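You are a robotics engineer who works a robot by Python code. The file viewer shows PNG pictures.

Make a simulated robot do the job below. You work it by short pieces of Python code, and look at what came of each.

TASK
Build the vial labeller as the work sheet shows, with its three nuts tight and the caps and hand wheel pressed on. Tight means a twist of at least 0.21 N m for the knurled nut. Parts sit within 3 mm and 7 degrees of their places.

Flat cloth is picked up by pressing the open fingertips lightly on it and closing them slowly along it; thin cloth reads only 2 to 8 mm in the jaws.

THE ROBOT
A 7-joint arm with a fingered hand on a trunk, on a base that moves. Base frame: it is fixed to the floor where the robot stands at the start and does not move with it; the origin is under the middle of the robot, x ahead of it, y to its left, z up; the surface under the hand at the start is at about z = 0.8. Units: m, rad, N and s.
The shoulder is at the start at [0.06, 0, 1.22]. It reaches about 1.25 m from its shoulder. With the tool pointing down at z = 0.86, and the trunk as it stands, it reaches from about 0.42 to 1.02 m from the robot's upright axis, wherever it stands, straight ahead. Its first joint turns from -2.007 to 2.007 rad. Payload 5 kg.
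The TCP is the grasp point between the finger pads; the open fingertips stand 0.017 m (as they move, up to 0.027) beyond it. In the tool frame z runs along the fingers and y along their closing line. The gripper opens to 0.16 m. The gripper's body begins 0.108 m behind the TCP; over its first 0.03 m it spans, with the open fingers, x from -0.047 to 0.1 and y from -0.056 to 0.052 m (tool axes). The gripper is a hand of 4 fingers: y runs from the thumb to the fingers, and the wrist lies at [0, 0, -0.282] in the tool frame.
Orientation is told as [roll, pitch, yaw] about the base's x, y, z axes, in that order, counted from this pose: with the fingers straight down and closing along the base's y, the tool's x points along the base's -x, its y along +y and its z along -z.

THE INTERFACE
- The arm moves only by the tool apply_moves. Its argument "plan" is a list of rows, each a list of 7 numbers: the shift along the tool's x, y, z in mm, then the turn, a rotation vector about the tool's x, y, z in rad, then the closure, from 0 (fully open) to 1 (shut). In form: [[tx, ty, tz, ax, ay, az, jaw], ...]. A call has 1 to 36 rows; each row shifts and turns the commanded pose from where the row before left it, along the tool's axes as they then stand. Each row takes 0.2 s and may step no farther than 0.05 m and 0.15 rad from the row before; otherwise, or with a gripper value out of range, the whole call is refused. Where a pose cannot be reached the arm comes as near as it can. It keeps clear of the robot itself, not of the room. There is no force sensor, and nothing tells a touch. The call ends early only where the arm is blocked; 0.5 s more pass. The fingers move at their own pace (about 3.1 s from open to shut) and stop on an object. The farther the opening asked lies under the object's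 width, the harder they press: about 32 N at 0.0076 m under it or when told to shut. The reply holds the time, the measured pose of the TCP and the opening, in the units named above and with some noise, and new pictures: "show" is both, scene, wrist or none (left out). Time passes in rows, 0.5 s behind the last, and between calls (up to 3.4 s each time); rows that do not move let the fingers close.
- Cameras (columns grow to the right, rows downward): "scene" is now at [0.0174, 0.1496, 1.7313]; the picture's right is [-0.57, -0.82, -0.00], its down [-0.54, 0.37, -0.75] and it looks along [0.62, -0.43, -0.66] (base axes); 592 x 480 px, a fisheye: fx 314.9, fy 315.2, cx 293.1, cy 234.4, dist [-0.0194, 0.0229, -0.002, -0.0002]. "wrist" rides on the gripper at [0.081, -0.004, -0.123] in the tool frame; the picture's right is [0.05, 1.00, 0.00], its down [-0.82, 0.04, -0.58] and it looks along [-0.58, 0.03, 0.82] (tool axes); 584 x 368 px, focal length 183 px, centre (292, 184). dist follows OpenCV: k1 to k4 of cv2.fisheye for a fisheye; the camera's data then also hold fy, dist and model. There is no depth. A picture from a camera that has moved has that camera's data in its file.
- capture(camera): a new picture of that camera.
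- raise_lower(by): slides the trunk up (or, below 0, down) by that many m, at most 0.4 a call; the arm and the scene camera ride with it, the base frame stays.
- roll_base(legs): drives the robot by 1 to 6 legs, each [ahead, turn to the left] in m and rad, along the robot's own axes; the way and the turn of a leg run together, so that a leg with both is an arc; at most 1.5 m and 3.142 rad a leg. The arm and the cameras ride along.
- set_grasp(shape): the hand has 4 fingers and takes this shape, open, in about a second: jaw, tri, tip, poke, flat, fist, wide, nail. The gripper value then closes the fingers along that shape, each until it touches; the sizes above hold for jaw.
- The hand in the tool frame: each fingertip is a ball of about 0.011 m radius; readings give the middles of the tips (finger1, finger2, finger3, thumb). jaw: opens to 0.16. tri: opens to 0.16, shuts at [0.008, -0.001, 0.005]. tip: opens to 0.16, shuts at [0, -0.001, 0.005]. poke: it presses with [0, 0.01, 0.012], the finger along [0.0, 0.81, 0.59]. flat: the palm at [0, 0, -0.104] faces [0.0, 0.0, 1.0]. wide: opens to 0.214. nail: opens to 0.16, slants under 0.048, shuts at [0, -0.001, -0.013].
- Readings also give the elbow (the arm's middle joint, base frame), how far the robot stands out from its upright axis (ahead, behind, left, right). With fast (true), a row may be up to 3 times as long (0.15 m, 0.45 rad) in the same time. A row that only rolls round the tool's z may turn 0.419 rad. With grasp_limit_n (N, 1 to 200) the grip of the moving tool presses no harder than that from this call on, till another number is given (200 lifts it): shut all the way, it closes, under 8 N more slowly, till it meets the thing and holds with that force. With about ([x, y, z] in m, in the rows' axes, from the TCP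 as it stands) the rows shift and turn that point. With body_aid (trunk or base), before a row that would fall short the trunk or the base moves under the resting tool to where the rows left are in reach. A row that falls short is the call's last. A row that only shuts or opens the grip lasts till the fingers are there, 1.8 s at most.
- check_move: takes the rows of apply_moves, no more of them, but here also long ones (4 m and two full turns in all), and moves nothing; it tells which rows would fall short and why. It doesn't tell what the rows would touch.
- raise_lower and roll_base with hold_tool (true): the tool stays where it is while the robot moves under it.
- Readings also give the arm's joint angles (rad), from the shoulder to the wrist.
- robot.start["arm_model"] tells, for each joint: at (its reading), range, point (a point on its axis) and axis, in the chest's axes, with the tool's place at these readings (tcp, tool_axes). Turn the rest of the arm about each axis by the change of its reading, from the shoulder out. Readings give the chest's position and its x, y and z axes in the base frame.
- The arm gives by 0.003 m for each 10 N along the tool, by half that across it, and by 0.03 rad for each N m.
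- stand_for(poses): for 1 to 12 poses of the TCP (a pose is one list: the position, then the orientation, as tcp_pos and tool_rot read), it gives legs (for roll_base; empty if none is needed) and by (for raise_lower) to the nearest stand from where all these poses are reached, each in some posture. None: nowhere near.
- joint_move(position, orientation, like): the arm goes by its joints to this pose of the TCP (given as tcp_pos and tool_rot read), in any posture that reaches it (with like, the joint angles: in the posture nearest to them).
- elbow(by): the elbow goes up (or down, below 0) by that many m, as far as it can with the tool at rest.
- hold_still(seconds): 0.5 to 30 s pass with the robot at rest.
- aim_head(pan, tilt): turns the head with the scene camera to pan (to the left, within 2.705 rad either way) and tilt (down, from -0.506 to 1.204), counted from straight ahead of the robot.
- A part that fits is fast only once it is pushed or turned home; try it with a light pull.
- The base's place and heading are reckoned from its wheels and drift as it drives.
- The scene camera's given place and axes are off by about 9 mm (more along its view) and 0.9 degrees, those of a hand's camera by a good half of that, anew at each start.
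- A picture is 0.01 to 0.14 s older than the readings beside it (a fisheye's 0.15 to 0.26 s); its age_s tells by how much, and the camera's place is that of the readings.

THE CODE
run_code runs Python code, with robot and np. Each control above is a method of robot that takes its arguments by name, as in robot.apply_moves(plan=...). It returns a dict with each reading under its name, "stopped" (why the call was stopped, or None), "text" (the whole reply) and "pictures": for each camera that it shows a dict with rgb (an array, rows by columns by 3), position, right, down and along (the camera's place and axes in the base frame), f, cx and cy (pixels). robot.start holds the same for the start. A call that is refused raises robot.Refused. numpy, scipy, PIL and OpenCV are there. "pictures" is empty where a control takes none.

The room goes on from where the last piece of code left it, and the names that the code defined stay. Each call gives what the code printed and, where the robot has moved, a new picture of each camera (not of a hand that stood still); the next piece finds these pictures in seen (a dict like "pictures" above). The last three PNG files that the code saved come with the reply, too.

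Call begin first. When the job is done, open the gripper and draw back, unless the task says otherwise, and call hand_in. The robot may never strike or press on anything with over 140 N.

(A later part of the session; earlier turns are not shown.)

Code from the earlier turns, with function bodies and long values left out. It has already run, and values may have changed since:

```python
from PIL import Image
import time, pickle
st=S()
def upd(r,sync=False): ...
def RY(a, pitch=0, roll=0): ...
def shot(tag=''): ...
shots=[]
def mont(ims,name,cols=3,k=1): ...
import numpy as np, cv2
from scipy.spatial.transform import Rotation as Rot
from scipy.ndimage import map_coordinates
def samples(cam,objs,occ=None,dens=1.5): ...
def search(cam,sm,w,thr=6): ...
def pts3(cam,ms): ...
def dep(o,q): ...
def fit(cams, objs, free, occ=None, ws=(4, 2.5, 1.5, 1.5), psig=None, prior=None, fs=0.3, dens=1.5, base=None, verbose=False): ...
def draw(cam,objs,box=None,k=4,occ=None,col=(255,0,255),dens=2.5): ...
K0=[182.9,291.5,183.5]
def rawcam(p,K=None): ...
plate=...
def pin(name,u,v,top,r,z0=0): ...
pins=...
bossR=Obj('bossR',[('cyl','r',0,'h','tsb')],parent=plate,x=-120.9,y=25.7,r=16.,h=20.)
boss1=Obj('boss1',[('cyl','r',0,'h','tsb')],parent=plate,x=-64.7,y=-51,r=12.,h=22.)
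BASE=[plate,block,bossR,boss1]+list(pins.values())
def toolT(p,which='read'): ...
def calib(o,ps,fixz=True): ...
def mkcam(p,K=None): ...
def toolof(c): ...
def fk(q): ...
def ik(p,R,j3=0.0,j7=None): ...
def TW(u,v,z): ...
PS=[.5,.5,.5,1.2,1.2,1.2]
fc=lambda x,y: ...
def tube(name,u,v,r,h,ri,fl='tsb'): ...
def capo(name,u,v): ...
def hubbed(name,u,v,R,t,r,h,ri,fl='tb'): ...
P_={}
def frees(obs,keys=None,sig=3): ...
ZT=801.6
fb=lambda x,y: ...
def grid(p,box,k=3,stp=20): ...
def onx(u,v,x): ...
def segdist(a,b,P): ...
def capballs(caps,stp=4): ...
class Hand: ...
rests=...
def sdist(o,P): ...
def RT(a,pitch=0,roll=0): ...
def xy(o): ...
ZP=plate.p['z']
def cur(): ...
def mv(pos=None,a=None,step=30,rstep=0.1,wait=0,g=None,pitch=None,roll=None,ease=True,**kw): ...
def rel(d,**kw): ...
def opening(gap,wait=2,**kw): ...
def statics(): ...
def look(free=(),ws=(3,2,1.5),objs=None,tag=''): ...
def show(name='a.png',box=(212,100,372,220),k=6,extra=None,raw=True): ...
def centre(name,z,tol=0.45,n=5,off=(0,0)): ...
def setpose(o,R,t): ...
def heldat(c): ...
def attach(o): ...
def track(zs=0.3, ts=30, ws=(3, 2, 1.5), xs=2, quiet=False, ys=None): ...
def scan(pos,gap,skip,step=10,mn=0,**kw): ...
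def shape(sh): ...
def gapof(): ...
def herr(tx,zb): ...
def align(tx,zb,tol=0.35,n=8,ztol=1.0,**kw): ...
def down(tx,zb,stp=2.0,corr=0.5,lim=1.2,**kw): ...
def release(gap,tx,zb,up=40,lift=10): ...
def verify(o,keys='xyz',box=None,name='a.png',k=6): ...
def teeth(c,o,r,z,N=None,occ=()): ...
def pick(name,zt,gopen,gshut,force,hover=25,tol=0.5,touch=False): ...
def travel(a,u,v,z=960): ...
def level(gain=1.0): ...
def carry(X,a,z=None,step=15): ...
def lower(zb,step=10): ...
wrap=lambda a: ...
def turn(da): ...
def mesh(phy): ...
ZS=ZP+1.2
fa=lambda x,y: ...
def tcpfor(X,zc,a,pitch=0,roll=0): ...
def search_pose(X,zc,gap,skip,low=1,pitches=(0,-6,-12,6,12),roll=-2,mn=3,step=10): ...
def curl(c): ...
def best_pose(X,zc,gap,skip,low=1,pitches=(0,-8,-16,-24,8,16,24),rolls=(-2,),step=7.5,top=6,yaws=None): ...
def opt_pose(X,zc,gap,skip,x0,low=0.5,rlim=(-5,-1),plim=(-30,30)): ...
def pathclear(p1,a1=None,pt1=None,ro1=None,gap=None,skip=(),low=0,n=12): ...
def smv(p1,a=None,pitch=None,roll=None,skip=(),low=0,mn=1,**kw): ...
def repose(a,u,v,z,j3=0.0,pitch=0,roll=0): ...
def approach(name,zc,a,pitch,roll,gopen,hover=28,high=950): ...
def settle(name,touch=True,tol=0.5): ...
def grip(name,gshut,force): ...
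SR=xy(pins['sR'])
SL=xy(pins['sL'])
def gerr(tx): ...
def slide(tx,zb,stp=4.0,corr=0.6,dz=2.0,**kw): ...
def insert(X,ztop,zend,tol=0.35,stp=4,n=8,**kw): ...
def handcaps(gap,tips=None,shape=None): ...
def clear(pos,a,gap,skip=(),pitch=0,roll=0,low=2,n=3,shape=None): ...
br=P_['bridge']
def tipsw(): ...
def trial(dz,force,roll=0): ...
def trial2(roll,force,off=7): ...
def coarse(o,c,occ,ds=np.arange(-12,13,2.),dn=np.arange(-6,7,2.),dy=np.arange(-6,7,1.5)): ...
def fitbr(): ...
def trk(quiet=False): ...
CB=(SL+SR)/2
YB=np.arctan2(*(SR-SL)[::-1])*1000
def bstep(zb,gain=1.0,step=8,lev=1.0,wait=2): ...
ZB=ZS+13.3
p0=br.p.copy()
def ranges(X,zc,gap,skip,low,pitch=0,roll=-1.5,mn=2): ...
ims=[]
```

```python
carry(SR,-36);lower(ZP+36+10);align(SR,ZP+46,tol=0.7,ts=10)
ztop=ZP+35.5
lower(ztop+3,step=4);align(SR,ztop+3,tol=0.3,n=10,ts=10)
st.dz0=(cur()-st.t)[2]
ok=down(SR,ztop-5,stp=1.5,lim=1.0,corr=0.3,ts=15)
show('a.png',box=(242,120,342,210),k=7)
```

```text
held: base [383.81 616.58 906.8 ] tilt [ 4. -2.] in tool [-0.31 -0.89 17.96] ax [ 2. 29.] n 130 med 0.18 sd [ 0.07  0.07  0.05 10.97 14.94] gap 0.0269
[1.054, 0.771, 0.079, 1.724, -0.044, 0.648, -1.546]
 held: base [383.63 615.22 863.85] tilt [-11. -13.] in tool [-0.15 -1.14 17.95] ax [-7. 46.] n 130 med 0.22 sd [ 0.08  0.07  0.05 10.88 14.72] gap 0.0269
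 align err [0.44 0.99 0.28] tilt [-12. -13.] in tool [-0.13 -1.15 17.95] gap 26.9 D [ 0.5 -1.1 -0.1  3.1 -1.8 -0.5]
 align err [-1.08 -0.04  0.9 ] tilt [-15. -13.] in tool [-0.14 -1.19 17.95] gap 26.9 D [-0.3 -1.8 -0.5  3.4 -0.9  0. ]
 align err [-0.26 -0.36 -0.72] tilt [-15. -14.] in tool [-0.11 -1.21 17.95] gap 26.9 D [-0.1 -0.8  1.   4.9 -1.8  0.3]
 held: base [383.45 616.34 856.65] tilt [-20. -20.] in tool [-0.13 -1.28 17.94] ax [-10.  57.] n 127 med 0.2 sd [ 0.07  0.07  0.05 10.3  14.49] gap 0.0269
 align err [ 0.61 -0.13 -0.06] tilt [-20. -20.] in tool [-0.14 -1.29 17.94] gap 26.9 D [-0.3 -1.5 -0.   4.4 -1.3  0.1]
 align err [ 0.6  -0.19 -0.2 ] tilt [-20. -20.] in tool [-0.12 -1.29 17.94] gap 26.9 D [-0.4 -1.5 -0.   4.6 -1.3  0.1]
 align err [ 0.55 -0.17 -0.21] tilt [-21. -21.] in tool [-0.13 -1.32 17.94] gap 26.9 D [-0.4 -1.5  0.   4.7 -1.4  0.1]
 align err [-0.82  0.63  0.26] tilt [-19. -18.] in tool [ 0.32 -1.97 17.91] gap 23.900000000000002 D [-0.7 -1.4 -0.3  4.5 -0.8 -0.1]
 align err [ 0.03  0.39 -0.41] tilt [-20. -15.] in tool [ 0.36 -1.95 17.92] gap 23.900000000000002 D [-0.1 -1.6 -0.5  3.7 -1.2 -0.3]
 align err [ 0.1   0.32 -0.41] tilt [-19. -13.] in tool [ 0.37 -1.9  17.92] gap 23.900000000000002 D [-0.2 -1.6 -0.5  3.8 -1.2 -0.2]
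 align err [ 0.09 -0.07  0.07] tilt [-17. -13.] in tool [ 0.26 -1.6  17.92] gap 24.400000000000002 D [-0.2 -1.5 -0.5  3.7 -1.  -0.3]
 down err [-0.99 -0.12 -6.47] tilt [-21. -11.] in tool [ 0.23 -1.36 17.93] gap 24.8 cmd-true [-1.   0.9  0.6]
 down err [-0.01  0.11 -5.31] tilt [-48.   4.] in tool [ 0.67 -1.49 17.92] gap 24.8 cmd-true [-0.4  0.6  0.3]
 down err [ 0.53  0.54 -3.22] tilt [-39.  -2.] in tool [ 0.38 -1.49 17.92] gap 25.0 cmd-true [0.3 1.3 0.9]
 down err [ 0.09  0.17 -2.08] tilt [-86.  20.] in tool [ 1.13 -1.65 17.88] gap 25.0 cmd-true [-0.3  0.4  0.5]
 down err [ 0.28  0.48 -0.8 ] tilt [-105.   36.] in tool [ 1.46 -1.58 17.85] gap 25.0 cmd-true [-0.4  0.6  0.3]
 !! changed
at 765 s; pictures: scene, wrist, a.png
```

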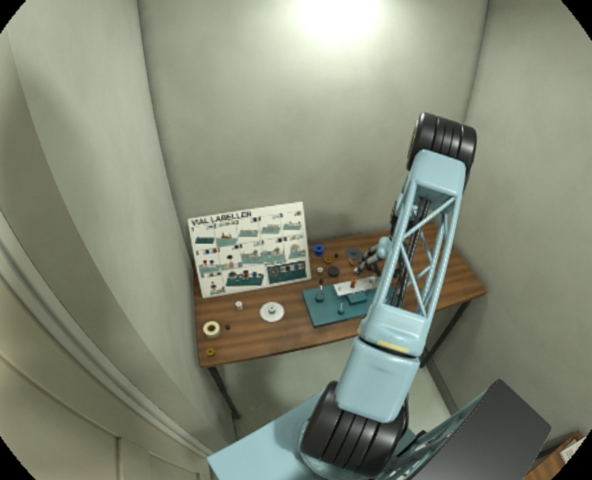

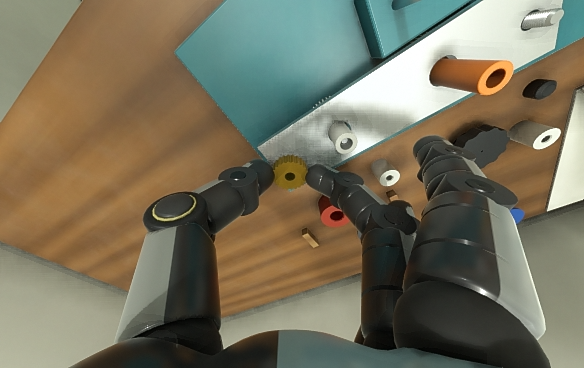

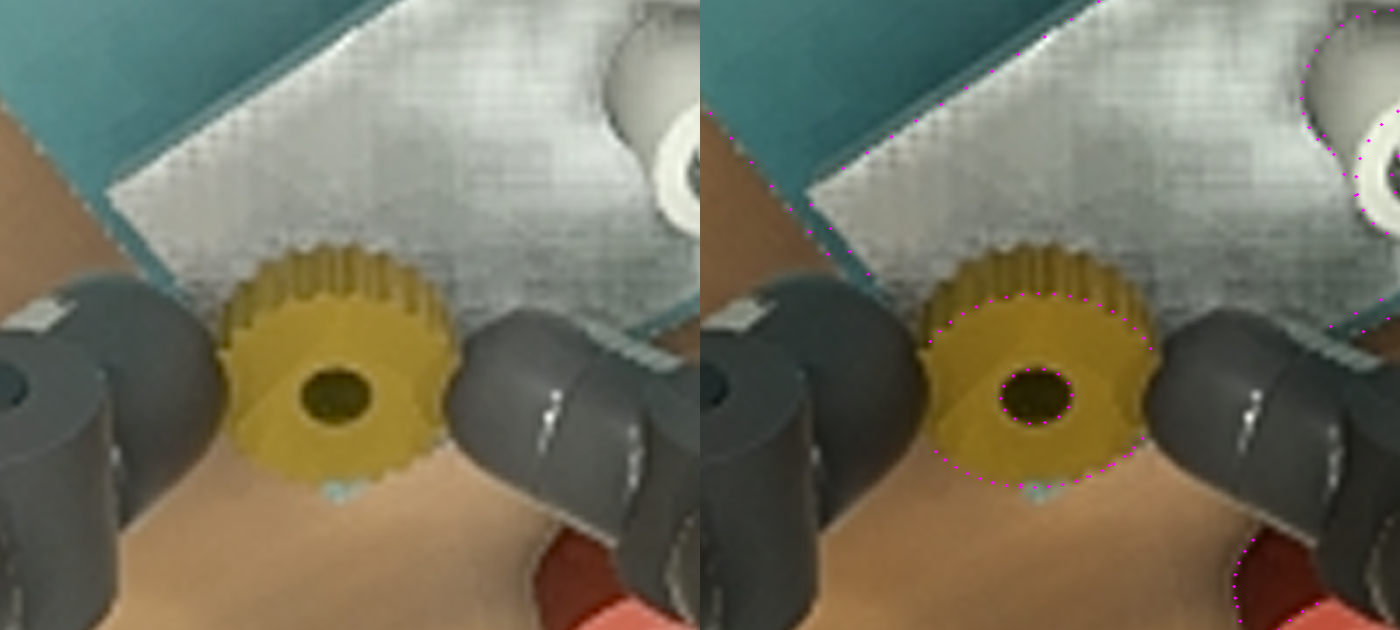

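```python
p=shots[-1];c0=mkcam(p);c0.mask=None;occ=statics()+[st.hand,st.hobj]
for nm,objs in dict(all=statics(),base=BASE,loose=[P_[k] for k in('rol2','rol3','red','wheel','cap2')],baseloose=BASE+[P_[k] for k in('rol2','rol3','red','cap2')],bridge=[br],shafts=[P_['orange'],P_['white']]).items():
    f=fit([c0],objs,[],occ=occ,psig=PS,ws=(3,2,1.5));c=f['cams'][0];t,R=toolof(c);print(nm,f['D'][0].round(1),'grip pt',(t+R@[0,0,5]).round(2),f['n'],round(f['med'],2))
print(SR,'cmd',cur()+RT(st.yaw,st.pitch,st.roll)@[0,0,5],st.r['robot x, y, heading'],st.r['chest position'])
show('a.png',box=(160,0,584,230),k=3.6,raw=False)
```

```text
all [-0.2 -1.5 -0.1  3.8 -1.8 -0. ] grip pt [383.6  617.55 862.32] 955 0.28
base [ 0.4 -0.9 -0.   1.   0.7 -0.2] grip pt [383.87 617.84 862.09] 188 0.23
loose [ 0.2 -0.4  0.3 -0.5  0.6  0.5] grip pt [383.67 618.11 862.31] 326 0.16
baseloose [ 0.2 -0.7  0.2  0.4  0.5  0.4] grip pt [383.69 617.92 862.3 ] 458 0.16
bridge [ 0.4 -0.8 -0.2 -0.7 -0.9  0.4] grip pt [384.09 617.76 861.82] 232 0.1
shafts [-0.  -0.8  0.3 -0.4 -1.4  3.4] grip pt [383.5  617.83 862.43] 171 0.26
[384.0617 616.1926] cmd [383.2558 618.0808 862.6597] [-0.0009, 0.0019, 0.001] [0.0001, -0.0012, 1.2184]
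at 765 s; pictures: a.png
```

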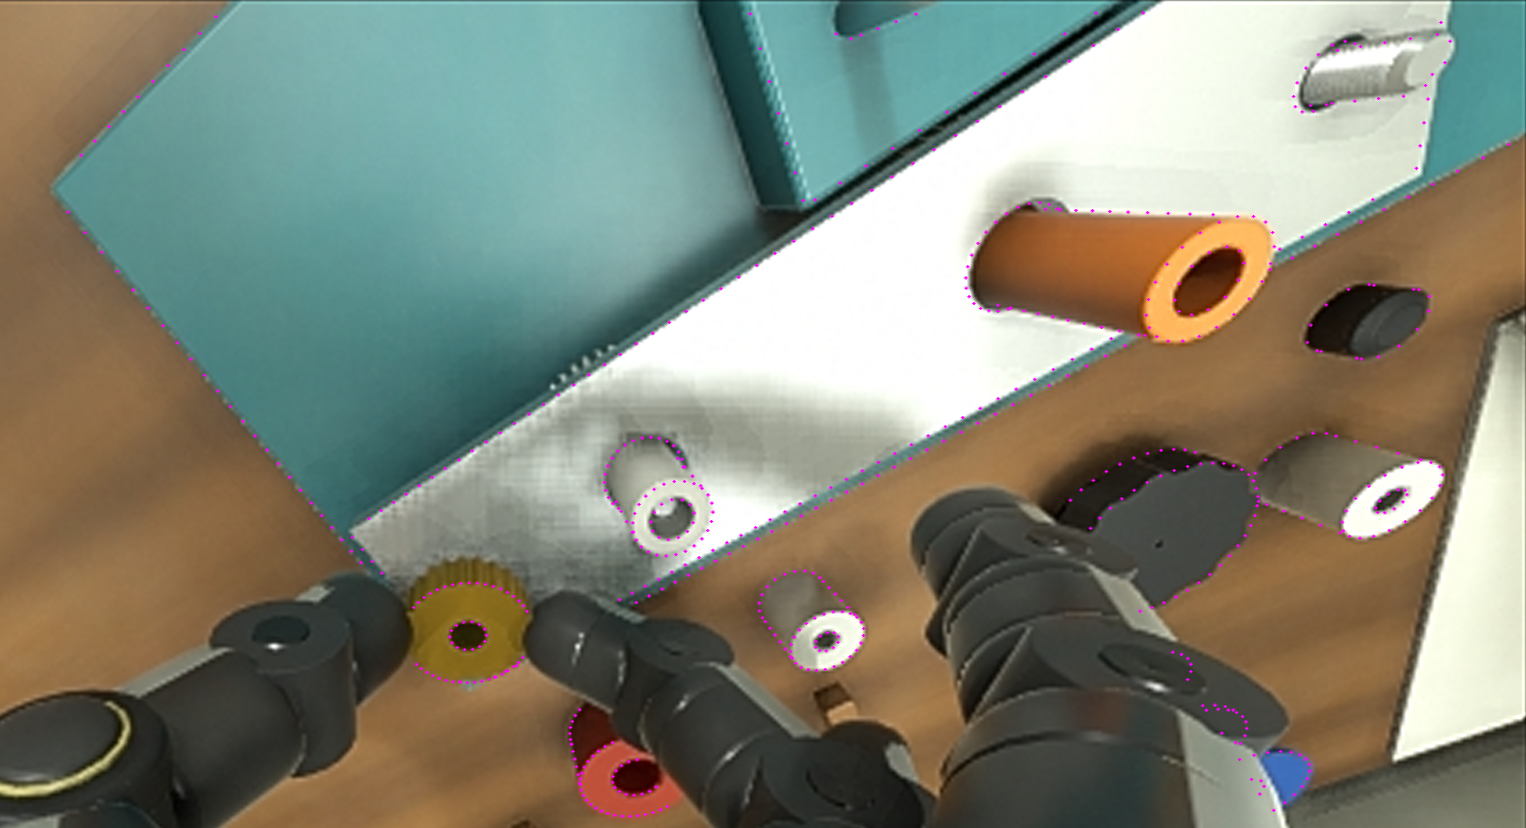

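```python
for nm in('nut1','nut2','nut3'):
    P_[nm].secs=[('cyl','r','b','h','tb'),('hole','ri','h'),('cyl',8,0,'b','')];P_[nm].p.update(b=2.5)
def status(X,**kw):
    look();o=track(quiet=True,**{'zs':0.05,'ts':40,**kw});print('  base err',(np.array(X)-o.pose()[1][:2]).round(2),'z',round(o.p['z'],2),'grip err',gerr(X).round(2),'tilt',np.round([o.p['tx'],o.p['ty']]),'in tool',st.ht.round(2),'gap',round(gapof(),1),'dz',round((cur()-st.t)[2],1),'tcpz',round(st.t[2],2))
status(SR)
for i in range(3):
    rel([*np.clip(gerr(SR),-1.2,1.2)*0.8,0],wait=2);status(SR)
    if np.linalg.norm(gerr(SR))<0.4: break
for i in range(3):
    rel([*np.clip(gerr(SR),-1.2,1.2)*0.6,-1.2],wait=2);status(SR)
show('a.png',box=(242,120,342,210),k=7)
```

```text
base err [0.42 0.27] z 849.4 grip err [-0.22 -1.02] tilt [-100.   50.] in tool [ 1.36 -1.35 17.87] gap 25.0 dz 0.3 tcpz 867.31
  base err [0.53 0.1 ] z 848.91 grip err [ 0.43 -0.17] tilt [-21.   7.] in tool [ 0.21 -1.29 17.96] gap 25.0 dz 0.7 tcpz 866.91
  base err [-0.44 -0.37] z 848.58 grip err [-0.47 -0.37] tilt [0. 3.] in tool [-0.13 -1.09 17.99] gap 25.0 dz 1.1 tcpz 866.59
  base err [0.33 0.03] z 848.97 grip err [0.42 0.27] tilt [18. -7.] in tool [-0.37 -0.99 18.  ] gap 25.0 dz 0.7 tcpz 866.99
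  base err [-0.35 -0.26] z 846.67 grip err [0.01 0.56] tilt [ 63. -28.] in tool [-0.8  -1.01 17.98] gap 25.1 dz 1.8 tcpz 864.67
  base err [-0.67 -0.64] z 846.37 grip err [-0.1   0.42] tilt [ 82. -44.] in tool [-1.35 -1.35 17.95] gap 25.2 dz 0.9 tcpz 864.35
  base err [-0.86 -0.5 ] z 845.42 grip err [-0.44 -0.  ] tilt [ 38. -32.] in tool [-1.25 -1.67 17.99] gap 25.7 dz 0.6 tcpz 863.44
at 769 s; pictures: scene, wrist, a.png
```

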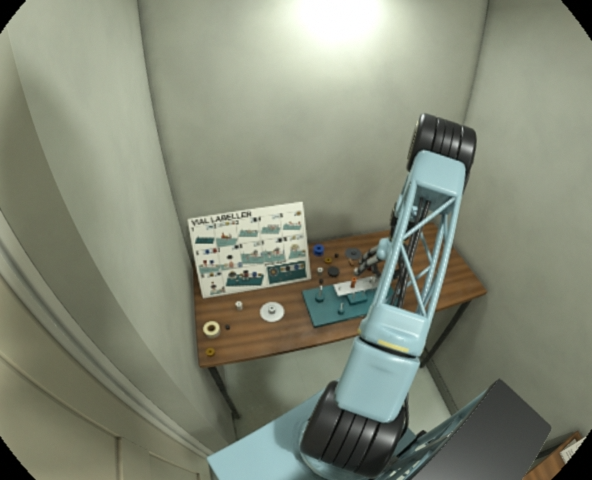

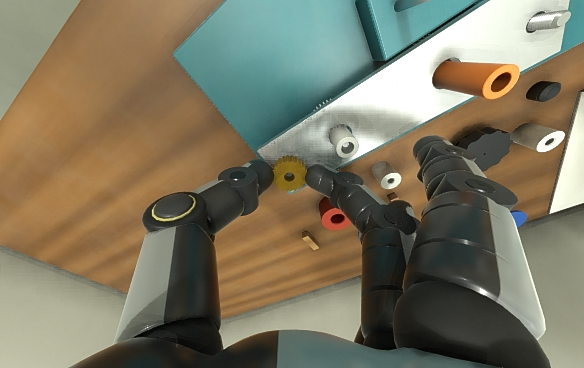

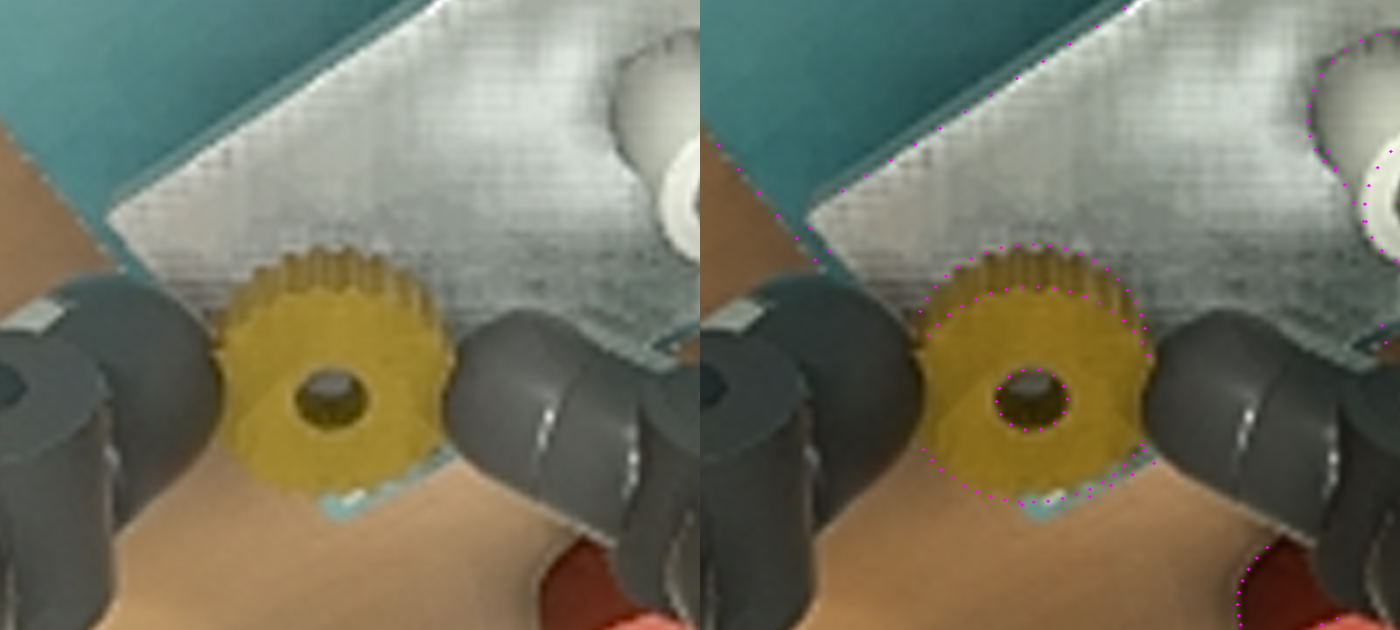

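```python
def twist(a1,dz=0,yoff=-1.2,rstep=0.1,wait=1,X=None):
    # turn the hand about the vertical through the pinch middle
    q=np.array([0,yoff,5.]);c=cur()+RT(st.yaw,st.pitch,st.roll)@q;n=max(1,int(np.ceil(abs(np.radians(a1-st.yaw))/rstep)))
    rows=[];pp,RR=st.p,st.R;a0=st.yaw
    for i in range(1,n+1):
        a=a0+(a1-a0)*i/n;R=RY(a,st.pitch,st.roll);p=TW(*(c+[0,0,dz*i/n]-RT(a,st.pitch,st.roll)@q))
        rows.append([*map(float,RR.T@(p-pp)*1000),*map(float,Rot.from_matrix(RR.T@R).as_rotvec()),float(st.g)]);pp,RR=p,R
    rows+=[[0,0,0,0,0,0,float(st.g)]]*wait
    while rows:
        r=robot.apply_moves(plan=rows[:36]);rows=rows[36:];upd(r)
        if r['stopped']: upd(r,True);raise RuntimeError(r['text'])
    st.p,st.R,st.yaw=pp,RR,a1
def knurl(N=None): return teeth(st.c,st.hobj,14.2,14,N,occ=[st.hand])
print(knurl())
for a1 in(-64,-92,-120,-150):
    twist(a1,-0.3);status(SR,zs=0.05);print('   ',knurl(24),st.r['joint angles'])
show('a.png',box=(242,120,342,210),k=7)
```

```text
(23, np.float64(3.1399525297625104), np.float64(6.170929084783551))
  base err [-1.08 -0.38] z 845.22 grip err [-0.65 -0.13] tilt [ 19. -33.] in tool [-1.14 -1.8  18.  ] gap 25.8 dz 0.5 tcpz 863.27
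    (23, np.float64(-2.4201037033940422), np.float64(5.04869294541942)) [0.963, 0.862, -0.042, 1.717, 0.101, 0.553, -1.168]
  base err [-1.17 -0.12] z 845.25 grip err [-0.73  0.21] tilt [ 25. -34.] in tool [-1.16 -1.35 18.01] gap 25.8 dz 0.2 tcpz 863.29
    (24, np.float64(-1.250962377665701), np.float64(4.460550474184891)) [0.878, 0.867, -0.155, 1.723, 0.255, 0.555, -0.799]
  base err [-1.49  0.42] z 844.42 grip err [-0.97  0.49] tilt [  5. -39.] in tool [-1.23 -1.43 18.02] gap 25.8 dz 0.7 tcpz 862.46
    (24, np.float64(0.047667293653860535), np.float64(8.947991011386891)) [0.785, 0.881, -0.276, 1.726, 0.403, 0.569, -0.417]
  base err [-0.65  1.51] z 844.08 grip err [-0.58  0.9 ] tilt [-47.  -6.] in tool [-1.53 -1.36 18.02] gap 25.8 dz 0.7 tcpz 862.13
    (24, np.float64(0.29941538036456733), np.float64(27.708727103948707)) [0.675, 0.911, -0.421, 1.728, 0.579, 0.607, -0.021]
at 774 s; pictures: scene, wrist, a.png
```

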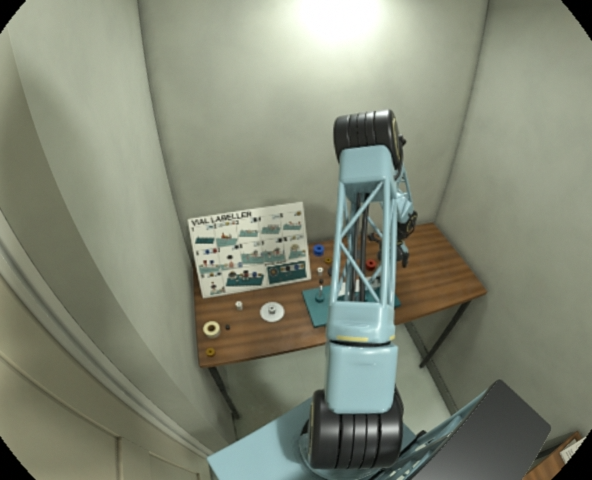

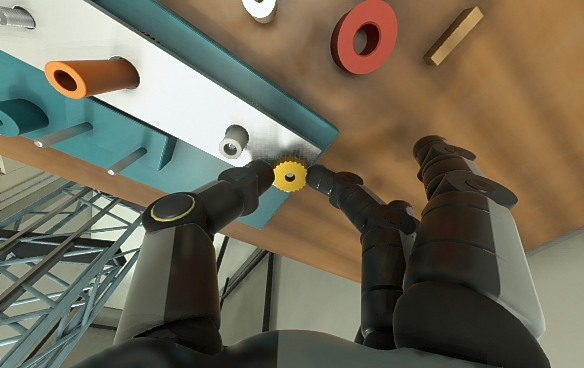

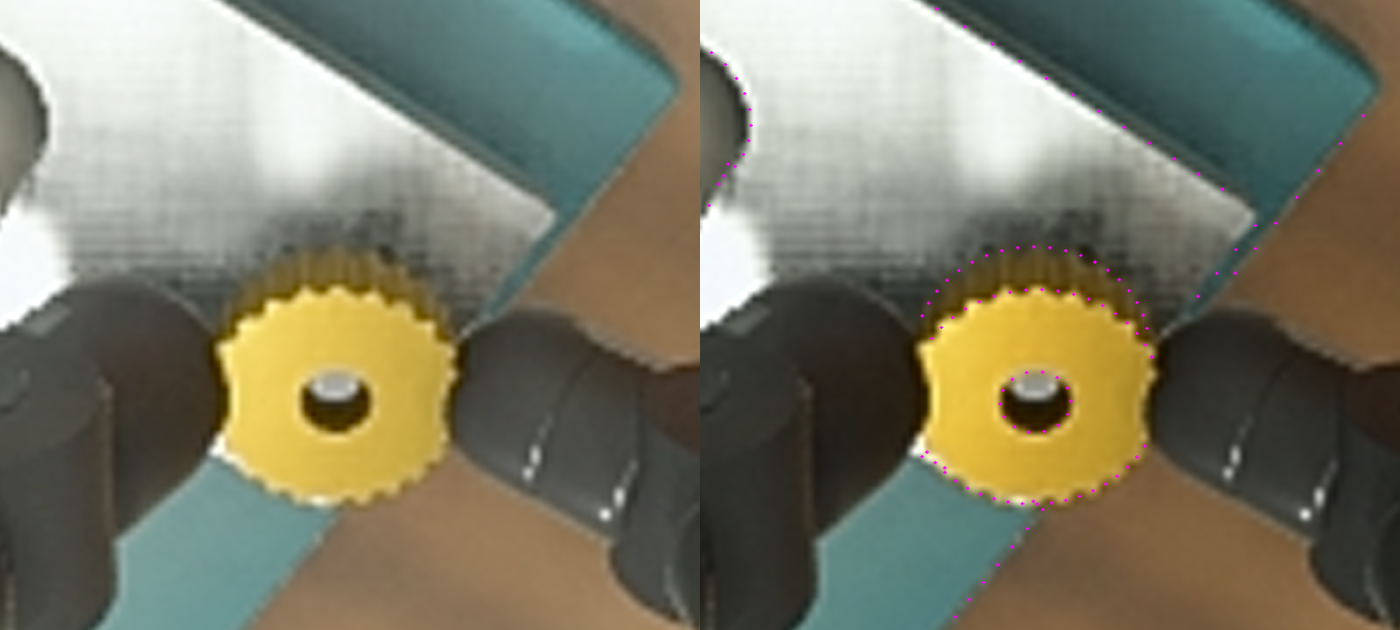

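```python
def nutz(n,X,tilt=False):
    n.p.update(x=X[0],y=X[1],tx=0,ty=0);look([(n,'z',3)]+([(n,'tx',50),(n,'ty',50)] if tilt else []),ws=(3,2,1.5))
    ph=teeth(st.c,n,14.2,14,24,occ=[st.hand]);return n.p['z'],ph[1],ph[2]
def regrip_pos(n,X,hz=8,tol=0.5,nmax=3,yoff=-1.2):
    for i in range(nmax+1):
        z=nutz(n,X);e=np.r_[X,n.p['z']+hz]-(st.t+st.Rt@[0,yoff,5.])
        if (np.linalg.norm(e[:2])<tol and abs(e[2])<1) or i==nmax: return z,e
        rel(e*0.85,wait=2)
def stroke(n,X,force=6,a0=-36,a1=-150,dz=-0.4,gopen=38,gshut=20,hz=8,rstep=0.12,tol=0.7):
    twist(a0,rstep=0.14,wait=2);z,e=regrip_pos(n,X,hz,tol=tol,nmax=2)
    opening(gshut,wait=1,grasp_limit_n=force);g=gapof();twist(a1,dz,rstep=rstep,wait=1);g2=gapof();opening(gopen,wait=0)
    z2=nutz(n,X);print(f' z {z[0]:.2f} -> {z2[0]:.2f}  phase {z[1]:.2f} -> {z2[1]:.2f} (amp {z[2]:.0f},{z2[2]:.0f}; full follow {wrap(z[1]+24*np.radians(a1-a0)):.2f}) e {e.round(1)} gap {g:.1f} {g2:.1f} j3 {st.r["joint angles"][2]}');return z,z2
n=P_['nut2'];opening(38,wait=2);st.held=None;n.p.update(z=846.5);print(nutz(n,SR,True),n.p['tx'],n.p['ty']);show('a.png',box=(242,120,342,210),k=7)
t0=time.time()
for k in range(4): stroke(n,SR)
print(time.time()-t0);show('b.png',box=(242,120,342,210),k=7)
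```

```text
(846.0765711958102, np.float64(0.5158420101464338), np.float64(34.22553715235797)) -3.54142283780078 -11.82854947491524
 z 845.16 -> 845.17  phase 0.59 -> 2.15 (amp 3,3; full follow 3.10) e [ 0.  -0.1 -0.1] gap 25.5 21.6 j3 -0.403
 z 845.21 -> 844.22  phase 1.58 -> 0.82 (amp 1,4; full follow -2.19) e [ 2.9 -0.1 -0.1] gap 38.3 19.7 j3 -0.412
 z 842.93 -> 841.83  phase -1.41 -> 1.64 (amp 3,1; full follow 1.11) e [-1.1 -2.5  0.3] gap 21.6 19.4 j3 -0.405
 z 844.30 -> 843.64  phase -0.73 -> 2.06 (amp 1,4; full follow 1.78) e [-3.3  1.9  0.6] gap 18.9 20.0 j3 -0.41
152.73398733139038
at 835 s; pictures: scene, wrist, a.png, b.png
```

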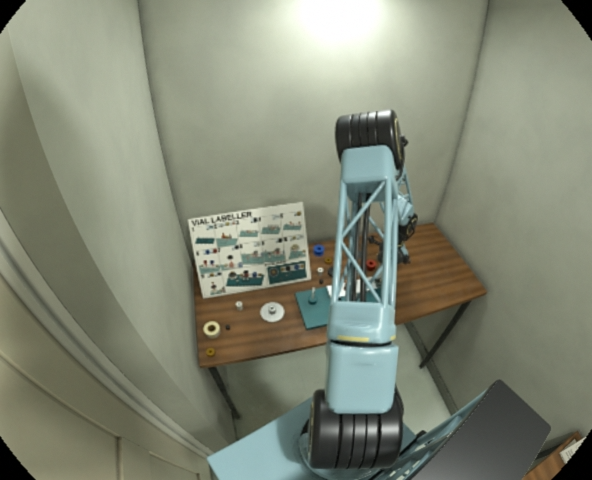

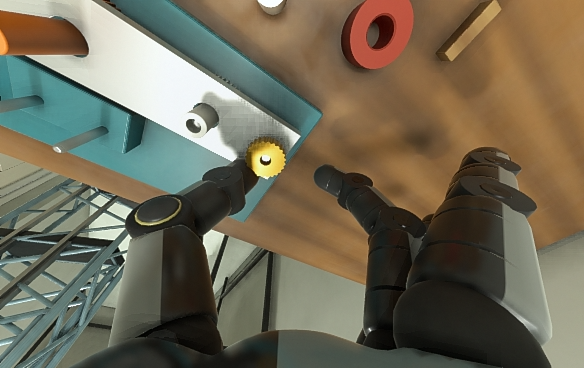

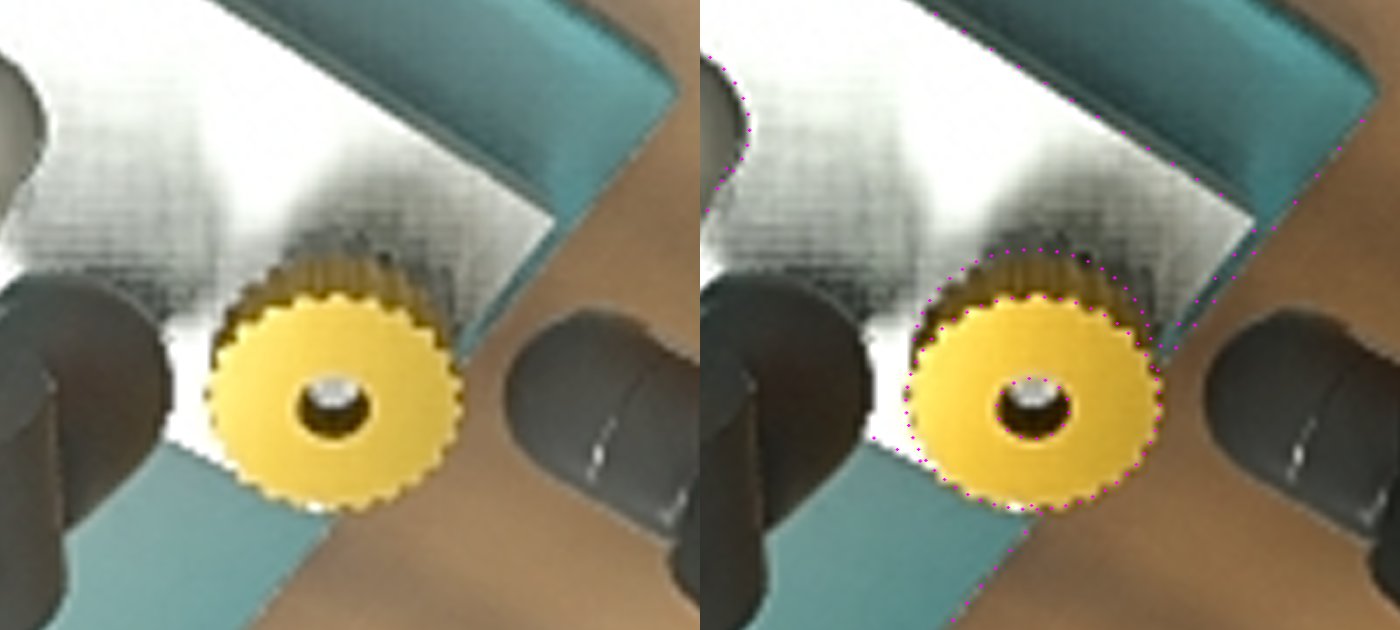

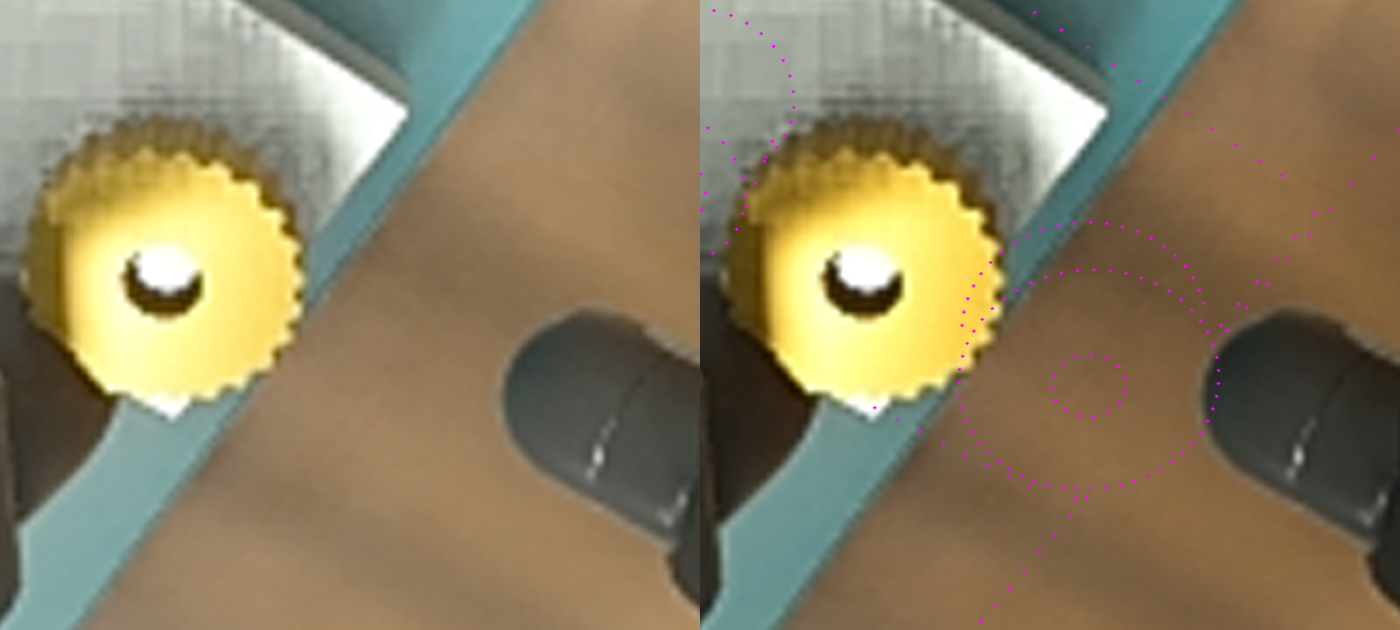

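```python
last=shots[-17:];print(len(shots))
ims=[]
for i,p in enumerate(last):
    c=mkcam(p);c.mask=None;im=draw(c,[plate,br,P_['white'],P_['red'],P_['rol3']],(130,20,450,240),1.22,dens=3);cv2.putText(im,f"{i} gap{p['gap']*1000:.0f}",(5,255),0,0.5,(255,255,0));ims.append(im)
mont(ims[:12],'a.png',4)
```

```text
362
at 835 s; pictures: a.png
```

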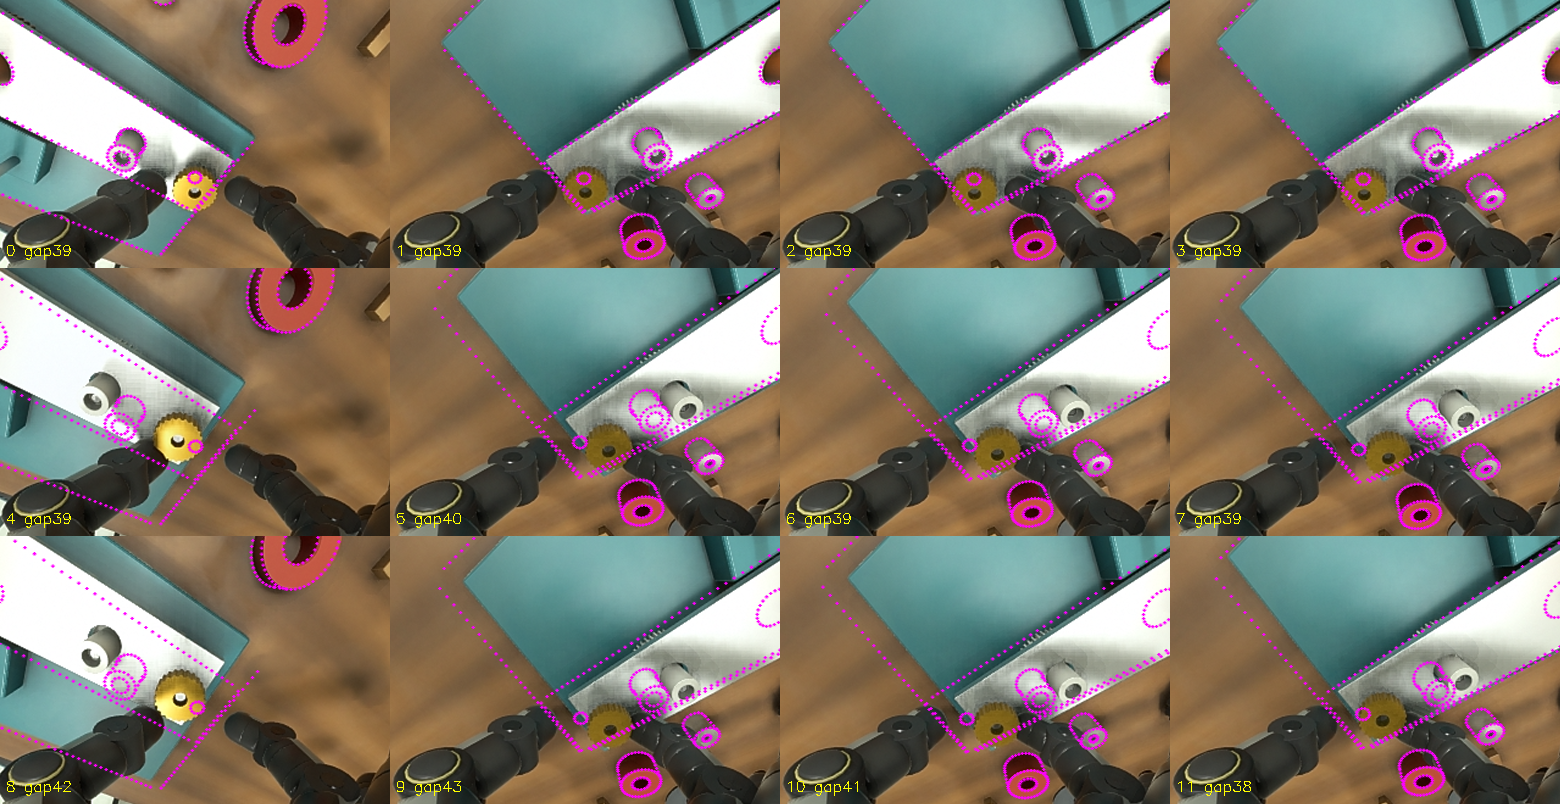

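```python
def mount(o):
    if o.parent is None:
        R,t=o.pose();Rp,tp=plate.pose();setpose(o,Rp.T@R,Rp.T@(t-tp));o.parent=plate
def unmount(o):
    if o.parent is not None: R,t=o.pose();o.parent=None;setpose(o,R,t)
n.p['z']=845.5
for k in('yellow','orange','white','sp1','sp2','bridge','nut2'): mount(P_[k])
def built(): return BASE+[o for o in P_.values() if o.parent is plate and o is not st.held]
def loose(): return [o for o in P_.values() if o.parent is None and o is not st.held]
def coarse_base(c,occ,rng=40,stp=3,dy=np.arange(-9,10,1.5)):
    im=cv2.GaussianBlur(c.rgb.astype(np.float32),(0,0),1.5);gx=cv2.Sobel(im,cv2.CV_32F,1,0);gy=cv2.Sobel(im,cv2.CV_32F,0,1);G=np.sqrt(np.sqrt((gx**2+gy**2).sum(2)))
    sm=samples(c,built(),occ,3.0);P=np.vstack([e['o'].pts(c.C,e['key'],e['t'])[0] for e in sm]);t=plate.pose()[1];piv=np.r_[st.t[:2],0];best=(-1,)
    for a in dy:
        Rz=Rot.from_euler('z',a,degrees=True).as_matrix();Pa=(P-piv)@Rz.T+piv
        for x in np.arange(-rng,rng+1,stp):
            for y in np.arange(-rng,rng+1,stp):
                uv=c.proj(Pa+[x,y,0]);sc=map_coordinates(G,[uv[:,1],uv[:,0]],order=1).sum()
                if sc>best[0]: best=(sc,a,Rz@(t-piv)+piv+[x,y,0])
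    plate.p['yaw']+=np.radians(best[1])*1000;plate.p['x'],plate.p['y']=best[2][:2]
plate0=plate.p.copy()
look(objs=loose());print(st.fit['D'].round(1));coarse_base(st.c,built()+[st.hand])
f=fit([st.c],built(),[(plate,'x',4),(plate,'y',4),(plate,'yaw',40)],occ=built()+[st.hand],ws=(4,3,2,1.5));print({k:round(plate.p[k]-plate0[k],1) for k in('x','y','yaw')},f['med'])
print(tipsw().round(1),n.pose()[1].round(1))
show('a.png',box=(0,0,450,260),k=3.4,raw=False)
```

```text
[[ 0.  -0.4  0.6 -0.7  0.2  0.5]]
{'x': -27.8, 'y': -2.2, 'yaw': -2.1} 0.3227568624699514
[[474.1 698.2 876.5]
 [407.  624.7 853.4]
 [504.2 647.6 876.5]
 [349.2 591.  853.7]] [356.4 613.7 845.5]
at 835 s; pictures: a.png
```

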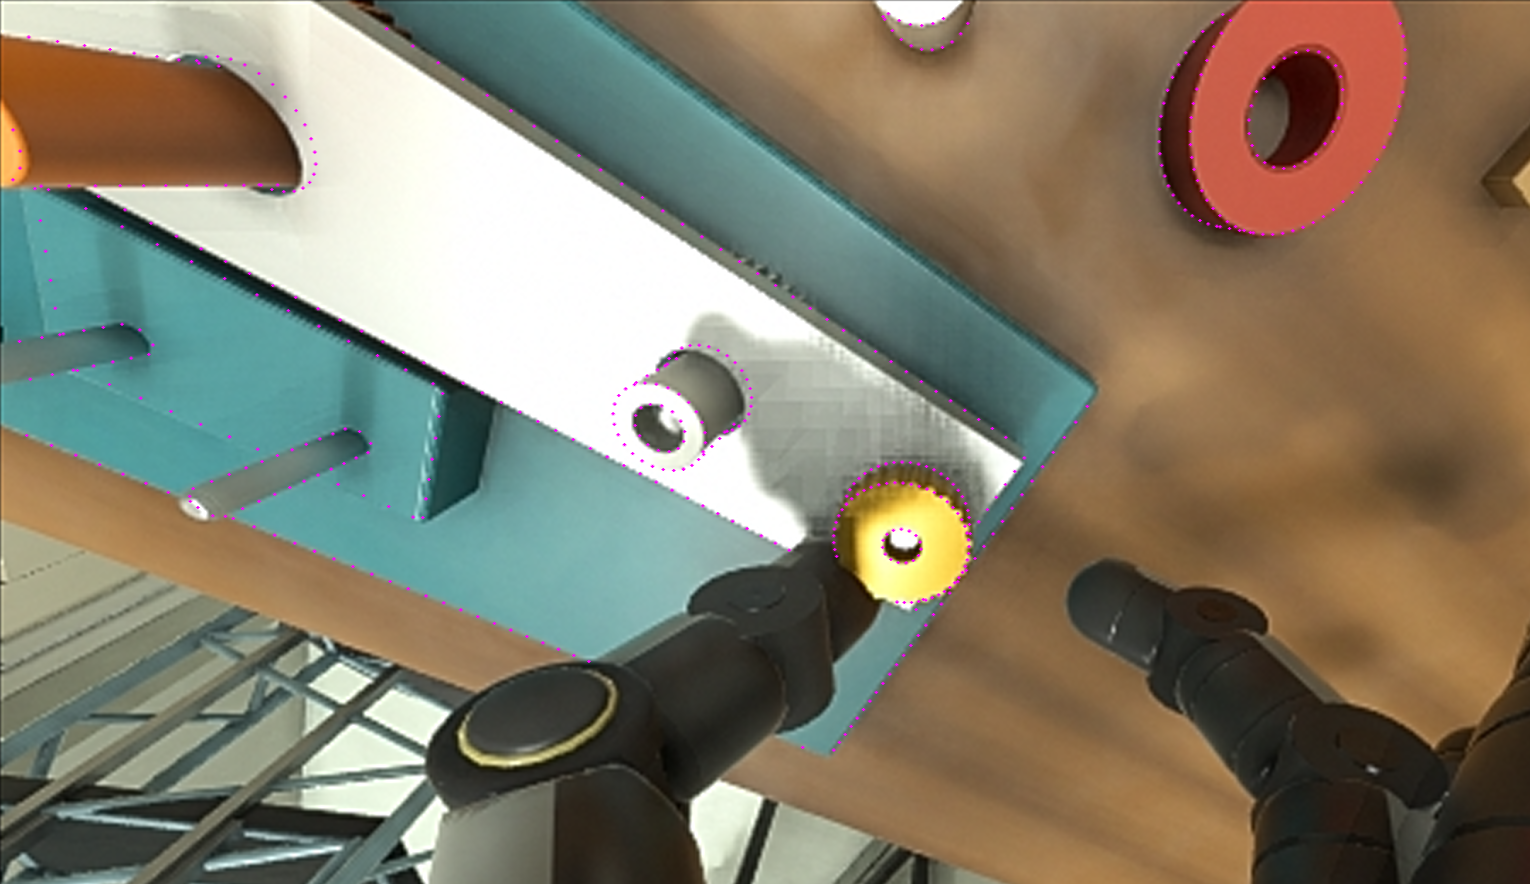

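```python
rel([2,-7,0],step=3);rel([0,0,50],step=8);mv([300,600,940],roll=0,step=25)
def look(free=(),ws=(3,2,1.5),objs=None,tag='',basefree=True):
    p=shot(tag);c=mkcam(p);c.mask=None;gap=p['gap']*1000
    h=Hand(c,gap,p['tips']);objs=statics() if objs is None else objs;occ=statics()+rests+[h]
    if st.held is not None: occ=occ+[heldat(c)]
    objs=[o for o in objs if np.linalg.norm(o.pose()[1][:2]-c.C[:2])<330]
    fr=list(free);p0=xy(plate).copy();y0=plate.p['yaw'];near=basefree and plate in objs and np.linalg.norm(toolof(c)[0][:2]-xy(plate))<175
    if near: fr+=[(plate,'x',0.3),(plate,'y',0.3),(plate,'yaw',1.0)]
    o=fit([c],objs,fr,occ=occ,psig=PS,ws=ws);c=o['cams'][0];st.c=c;st.hand=Hand(c,gap,p['tips']);st.fit=o;st.t,st.Rt=toolof(c);p['cam']=c
    st.dbase=np.linalg.norm(xy(plate)-p0)
    # quality on the built parts only
    ms=[e for e in o['MS'][0] if dep(e['o'],plate)]
    if ms:
        r=np.abs(((c.proj(pts3(c,ms))-np.vstack([e['m'] for e in ms]))*np.vstack([e['n'] for e in ms])).sum(1));st.q=float(np.median(r))
    else: st.q=0
    if near and (st.dbase>1.2 or st.q>0.42): print(' ?? base fit: moved',round(st.dbase,2),'q',round(st.q,2))
    return c
n0=len(shots)
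for a,u,v,z in[(-150,300,590,930),(-90,340,600,925),(-90,220,600,930),(-30,330,620,925),(0,230,620,925),(0,330,600,925),(40,280,600,930),(-180,220,570,930),(-240,260,580,930)]:
    if a==-180: repose(a,u,v,z+30)
    mv([u,v,z],a=a,wait=3,rstep=0.14);look(ws=(5,3,2,1.5),objs=statics());print(a,round(st.q,2),xy(plate).round(2),round(plate.p['yaw'],1))
```

```text
-150 0.17 [215.42 579.59] -4.5
-90 0.18 [215.32 579.93] -4.6
-90 0.17 [215.63 579.96] -5.6
-30 0.26 [215.44 580.03] -5.4
0 0.22 [215.58 579.78] -4.3
0 0.23 [215.47 580.14] -4.6
40 0.24 [215.45 580.08] -4.7
repose None [0.808, 0.56, 0.01, 2.063, -0.012, 0.517, 1.143] elbow [0.1  0.33 1.62]
-180 0.2 [215.5  579.97] -5.9
-240 0.17 [215.3  579.88] -5.4
at 865 s; pictures: scene, wrist
```

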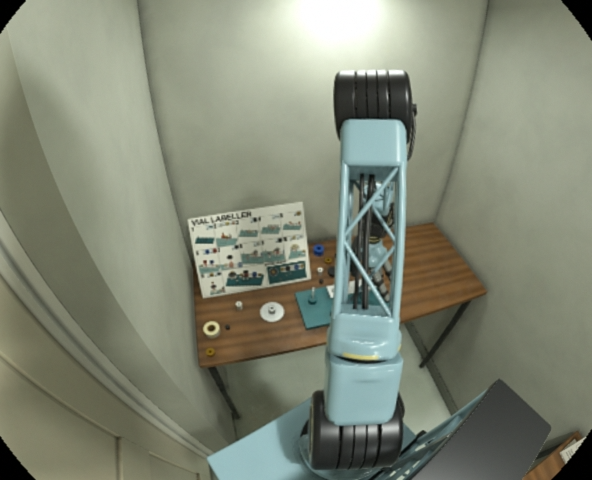

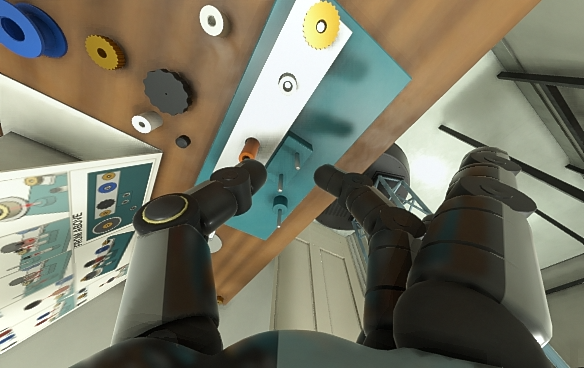

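```python
def bundle(ps,free,objs=None,ws=(2.5,1.5,1.5)):
    cams=[]
    for p in ps:
        c=mkcam(p);c.mask=None;h=Hand(c,p['gap']*1000,p['tips'])
        uu,vv=np.meshgrid(np.arange(0,584,2),np.arange(0,368,2));D=np.stack([(uu-K0[1])/K0[0],(vv-K0[2])/K0[0],np.ones_like(uu)],-1).reshape(-1,3)@c.R.T
        c.mask=cv2.dilate(cv2.resize(h.hides(c.C,c.C+D*300).reshape(uu.shape).astype(np.uint8),(584,368),interpolation=0),np.ones((3,3)))>0;cams.append(c)
    objs=objs or statics();p0=[o.p[k] for o,k,_ in free]
    f=fit(cams,objs,free,occ=statics(),psig=PS,ws=ws)
    for (o,k,_),v,sd in zip(free,p0,f['sd']): print(f'{o.name}.{k}={o.p[k]:.2f}({o.p[k]-v:+.2f})',end=' ')
    print('\nmed',f['med']);return f
for k in('reel','sL','sR','pO','pY','pW','r1','r2','r3'):
    q=pins[k];q.secs=[('cyl','r',q.secs[0][2],'h','sf')]
for b in(bossR,boss1): b.secs=[('cyl','r',1.2,'h','tsb')]
fr=[(plate,k,2) for k in('x','y','yaw','x0','x1','y0','y1')]+[(br,k,2) for k in('x','y','z','yaw','L','w','r1','r2')]+[(P_[nm],k,2) for nm in('orange','white','nut2') for k in('x','y','z')]+[(P_[nm],k,20) for nm in('orange','white','nut2') for k in('tx','ty')]+[(P_['nut2'],k,1) for k in('r','b','ri')]
f=bundle(shots[n0:],fr)
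print('bridge top',br.at([0,0,'h'])[2],'nut base',n.pose()[1],'stud',pins['sR'].at([0,0,'h']),'orange top',P_['orange'].at([0,0,'h']),'white top',P_['white'].at([0,0,'h']))
Image.fromarray(draw(f['cams'][5],statics(),(130,20,500,190),4)).save('a.png')
```

```text
plate.x=215.57(+0.28) plate.y=579.92(+0.05) plate.yaw=-5.29(+0.14) plate.x0=-170.50(-0.15) plate.x1=168.23(-0.07) plate.y0=-79.81(-0.05) plate.y1=79.34(+0.04) bridge.x=50.20(-0.73) bridge.y=34.81(-0.05) bridge.z=16.55(+1.37) bridge.yaw=-0.35(-0.57) bridge.L=105.60(-0.47) bridge.w=26.93(-0.07) bridge.r1=5.03(+0.36) bridge.r2=9.32(+0.17) orange.x=11.46(+0.53) orange.y=34.75(+0.05) orange.z=1.64(+0.44) white.x=90.61(-0.32) white.y=34.12(-0.57) white.z=1.32(+0.12) nut2.x=140.50(-0.29) nut2.y=34.48(-0.40) nut2.z=27.30(-0.08) orange.tx=4.26(+4.26) orange.ty=-0.99(-0.99) white.tx=-3.61(-3.61) white.ty=-1.73(-1.73) nut2.tx=-10.39(-10.39) nut2.ty=2.91(+2.91) nut2.r=14.57(-0.03) nut2.b=4.53(+2.03) nut2.ri=4.25(+0.09) 
med 0.16088084990022594
bridge top 840.7712870554972 nut base [356.2595 613.6625 845.4224] stud [356.5475 614.0578 853.4201] orange top [227.1525 614.3496 880.6748] white top [306.2852 613.7281 864.5309]
at 865 s; pictures: a.png
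```

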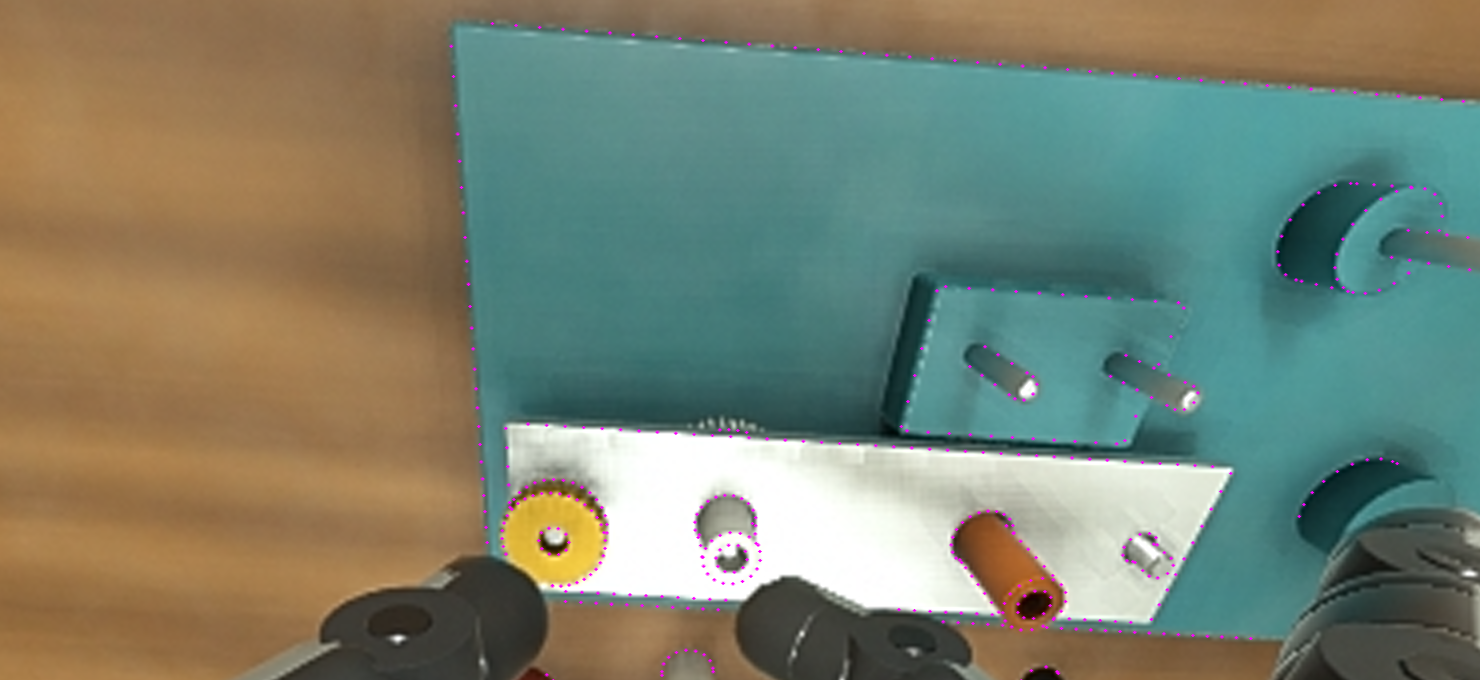

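```python
mv([270,600,960],step=25);repose(-90,267,614,940);opening(14)
X=br.pose()[1][:2];print(clear([*X,857],-90,14,['bridge'],low=0))
smv([*X,863],step=15,wait=2,skip=['bridge']);look();print(st.t,cur())
for k in range(7):
    rel([0,0,-1.5],wait=2);look();print(round(cur()[2],2),round(st.t[2],2))
rel([0,0,12],step=3)
```

```text
repose None [0.841, 0.667, 0.007, 1.901, -0.01, 0.578, -0.463] elbow [0.14 0.36 1.59]
[('block', 7.8), ('yellow', 11.2), ('r3', 13.0)]
[266.0733 614.5017 862.7007] [265.9622 614.4703 863.    ]
861.5 861.49
860.0 859.84
858.5 859.04
857.0 858.71
855.5 858.86
854.0 858.64
852.5 858.66
at 882 s; pictures: scene, wrist
```

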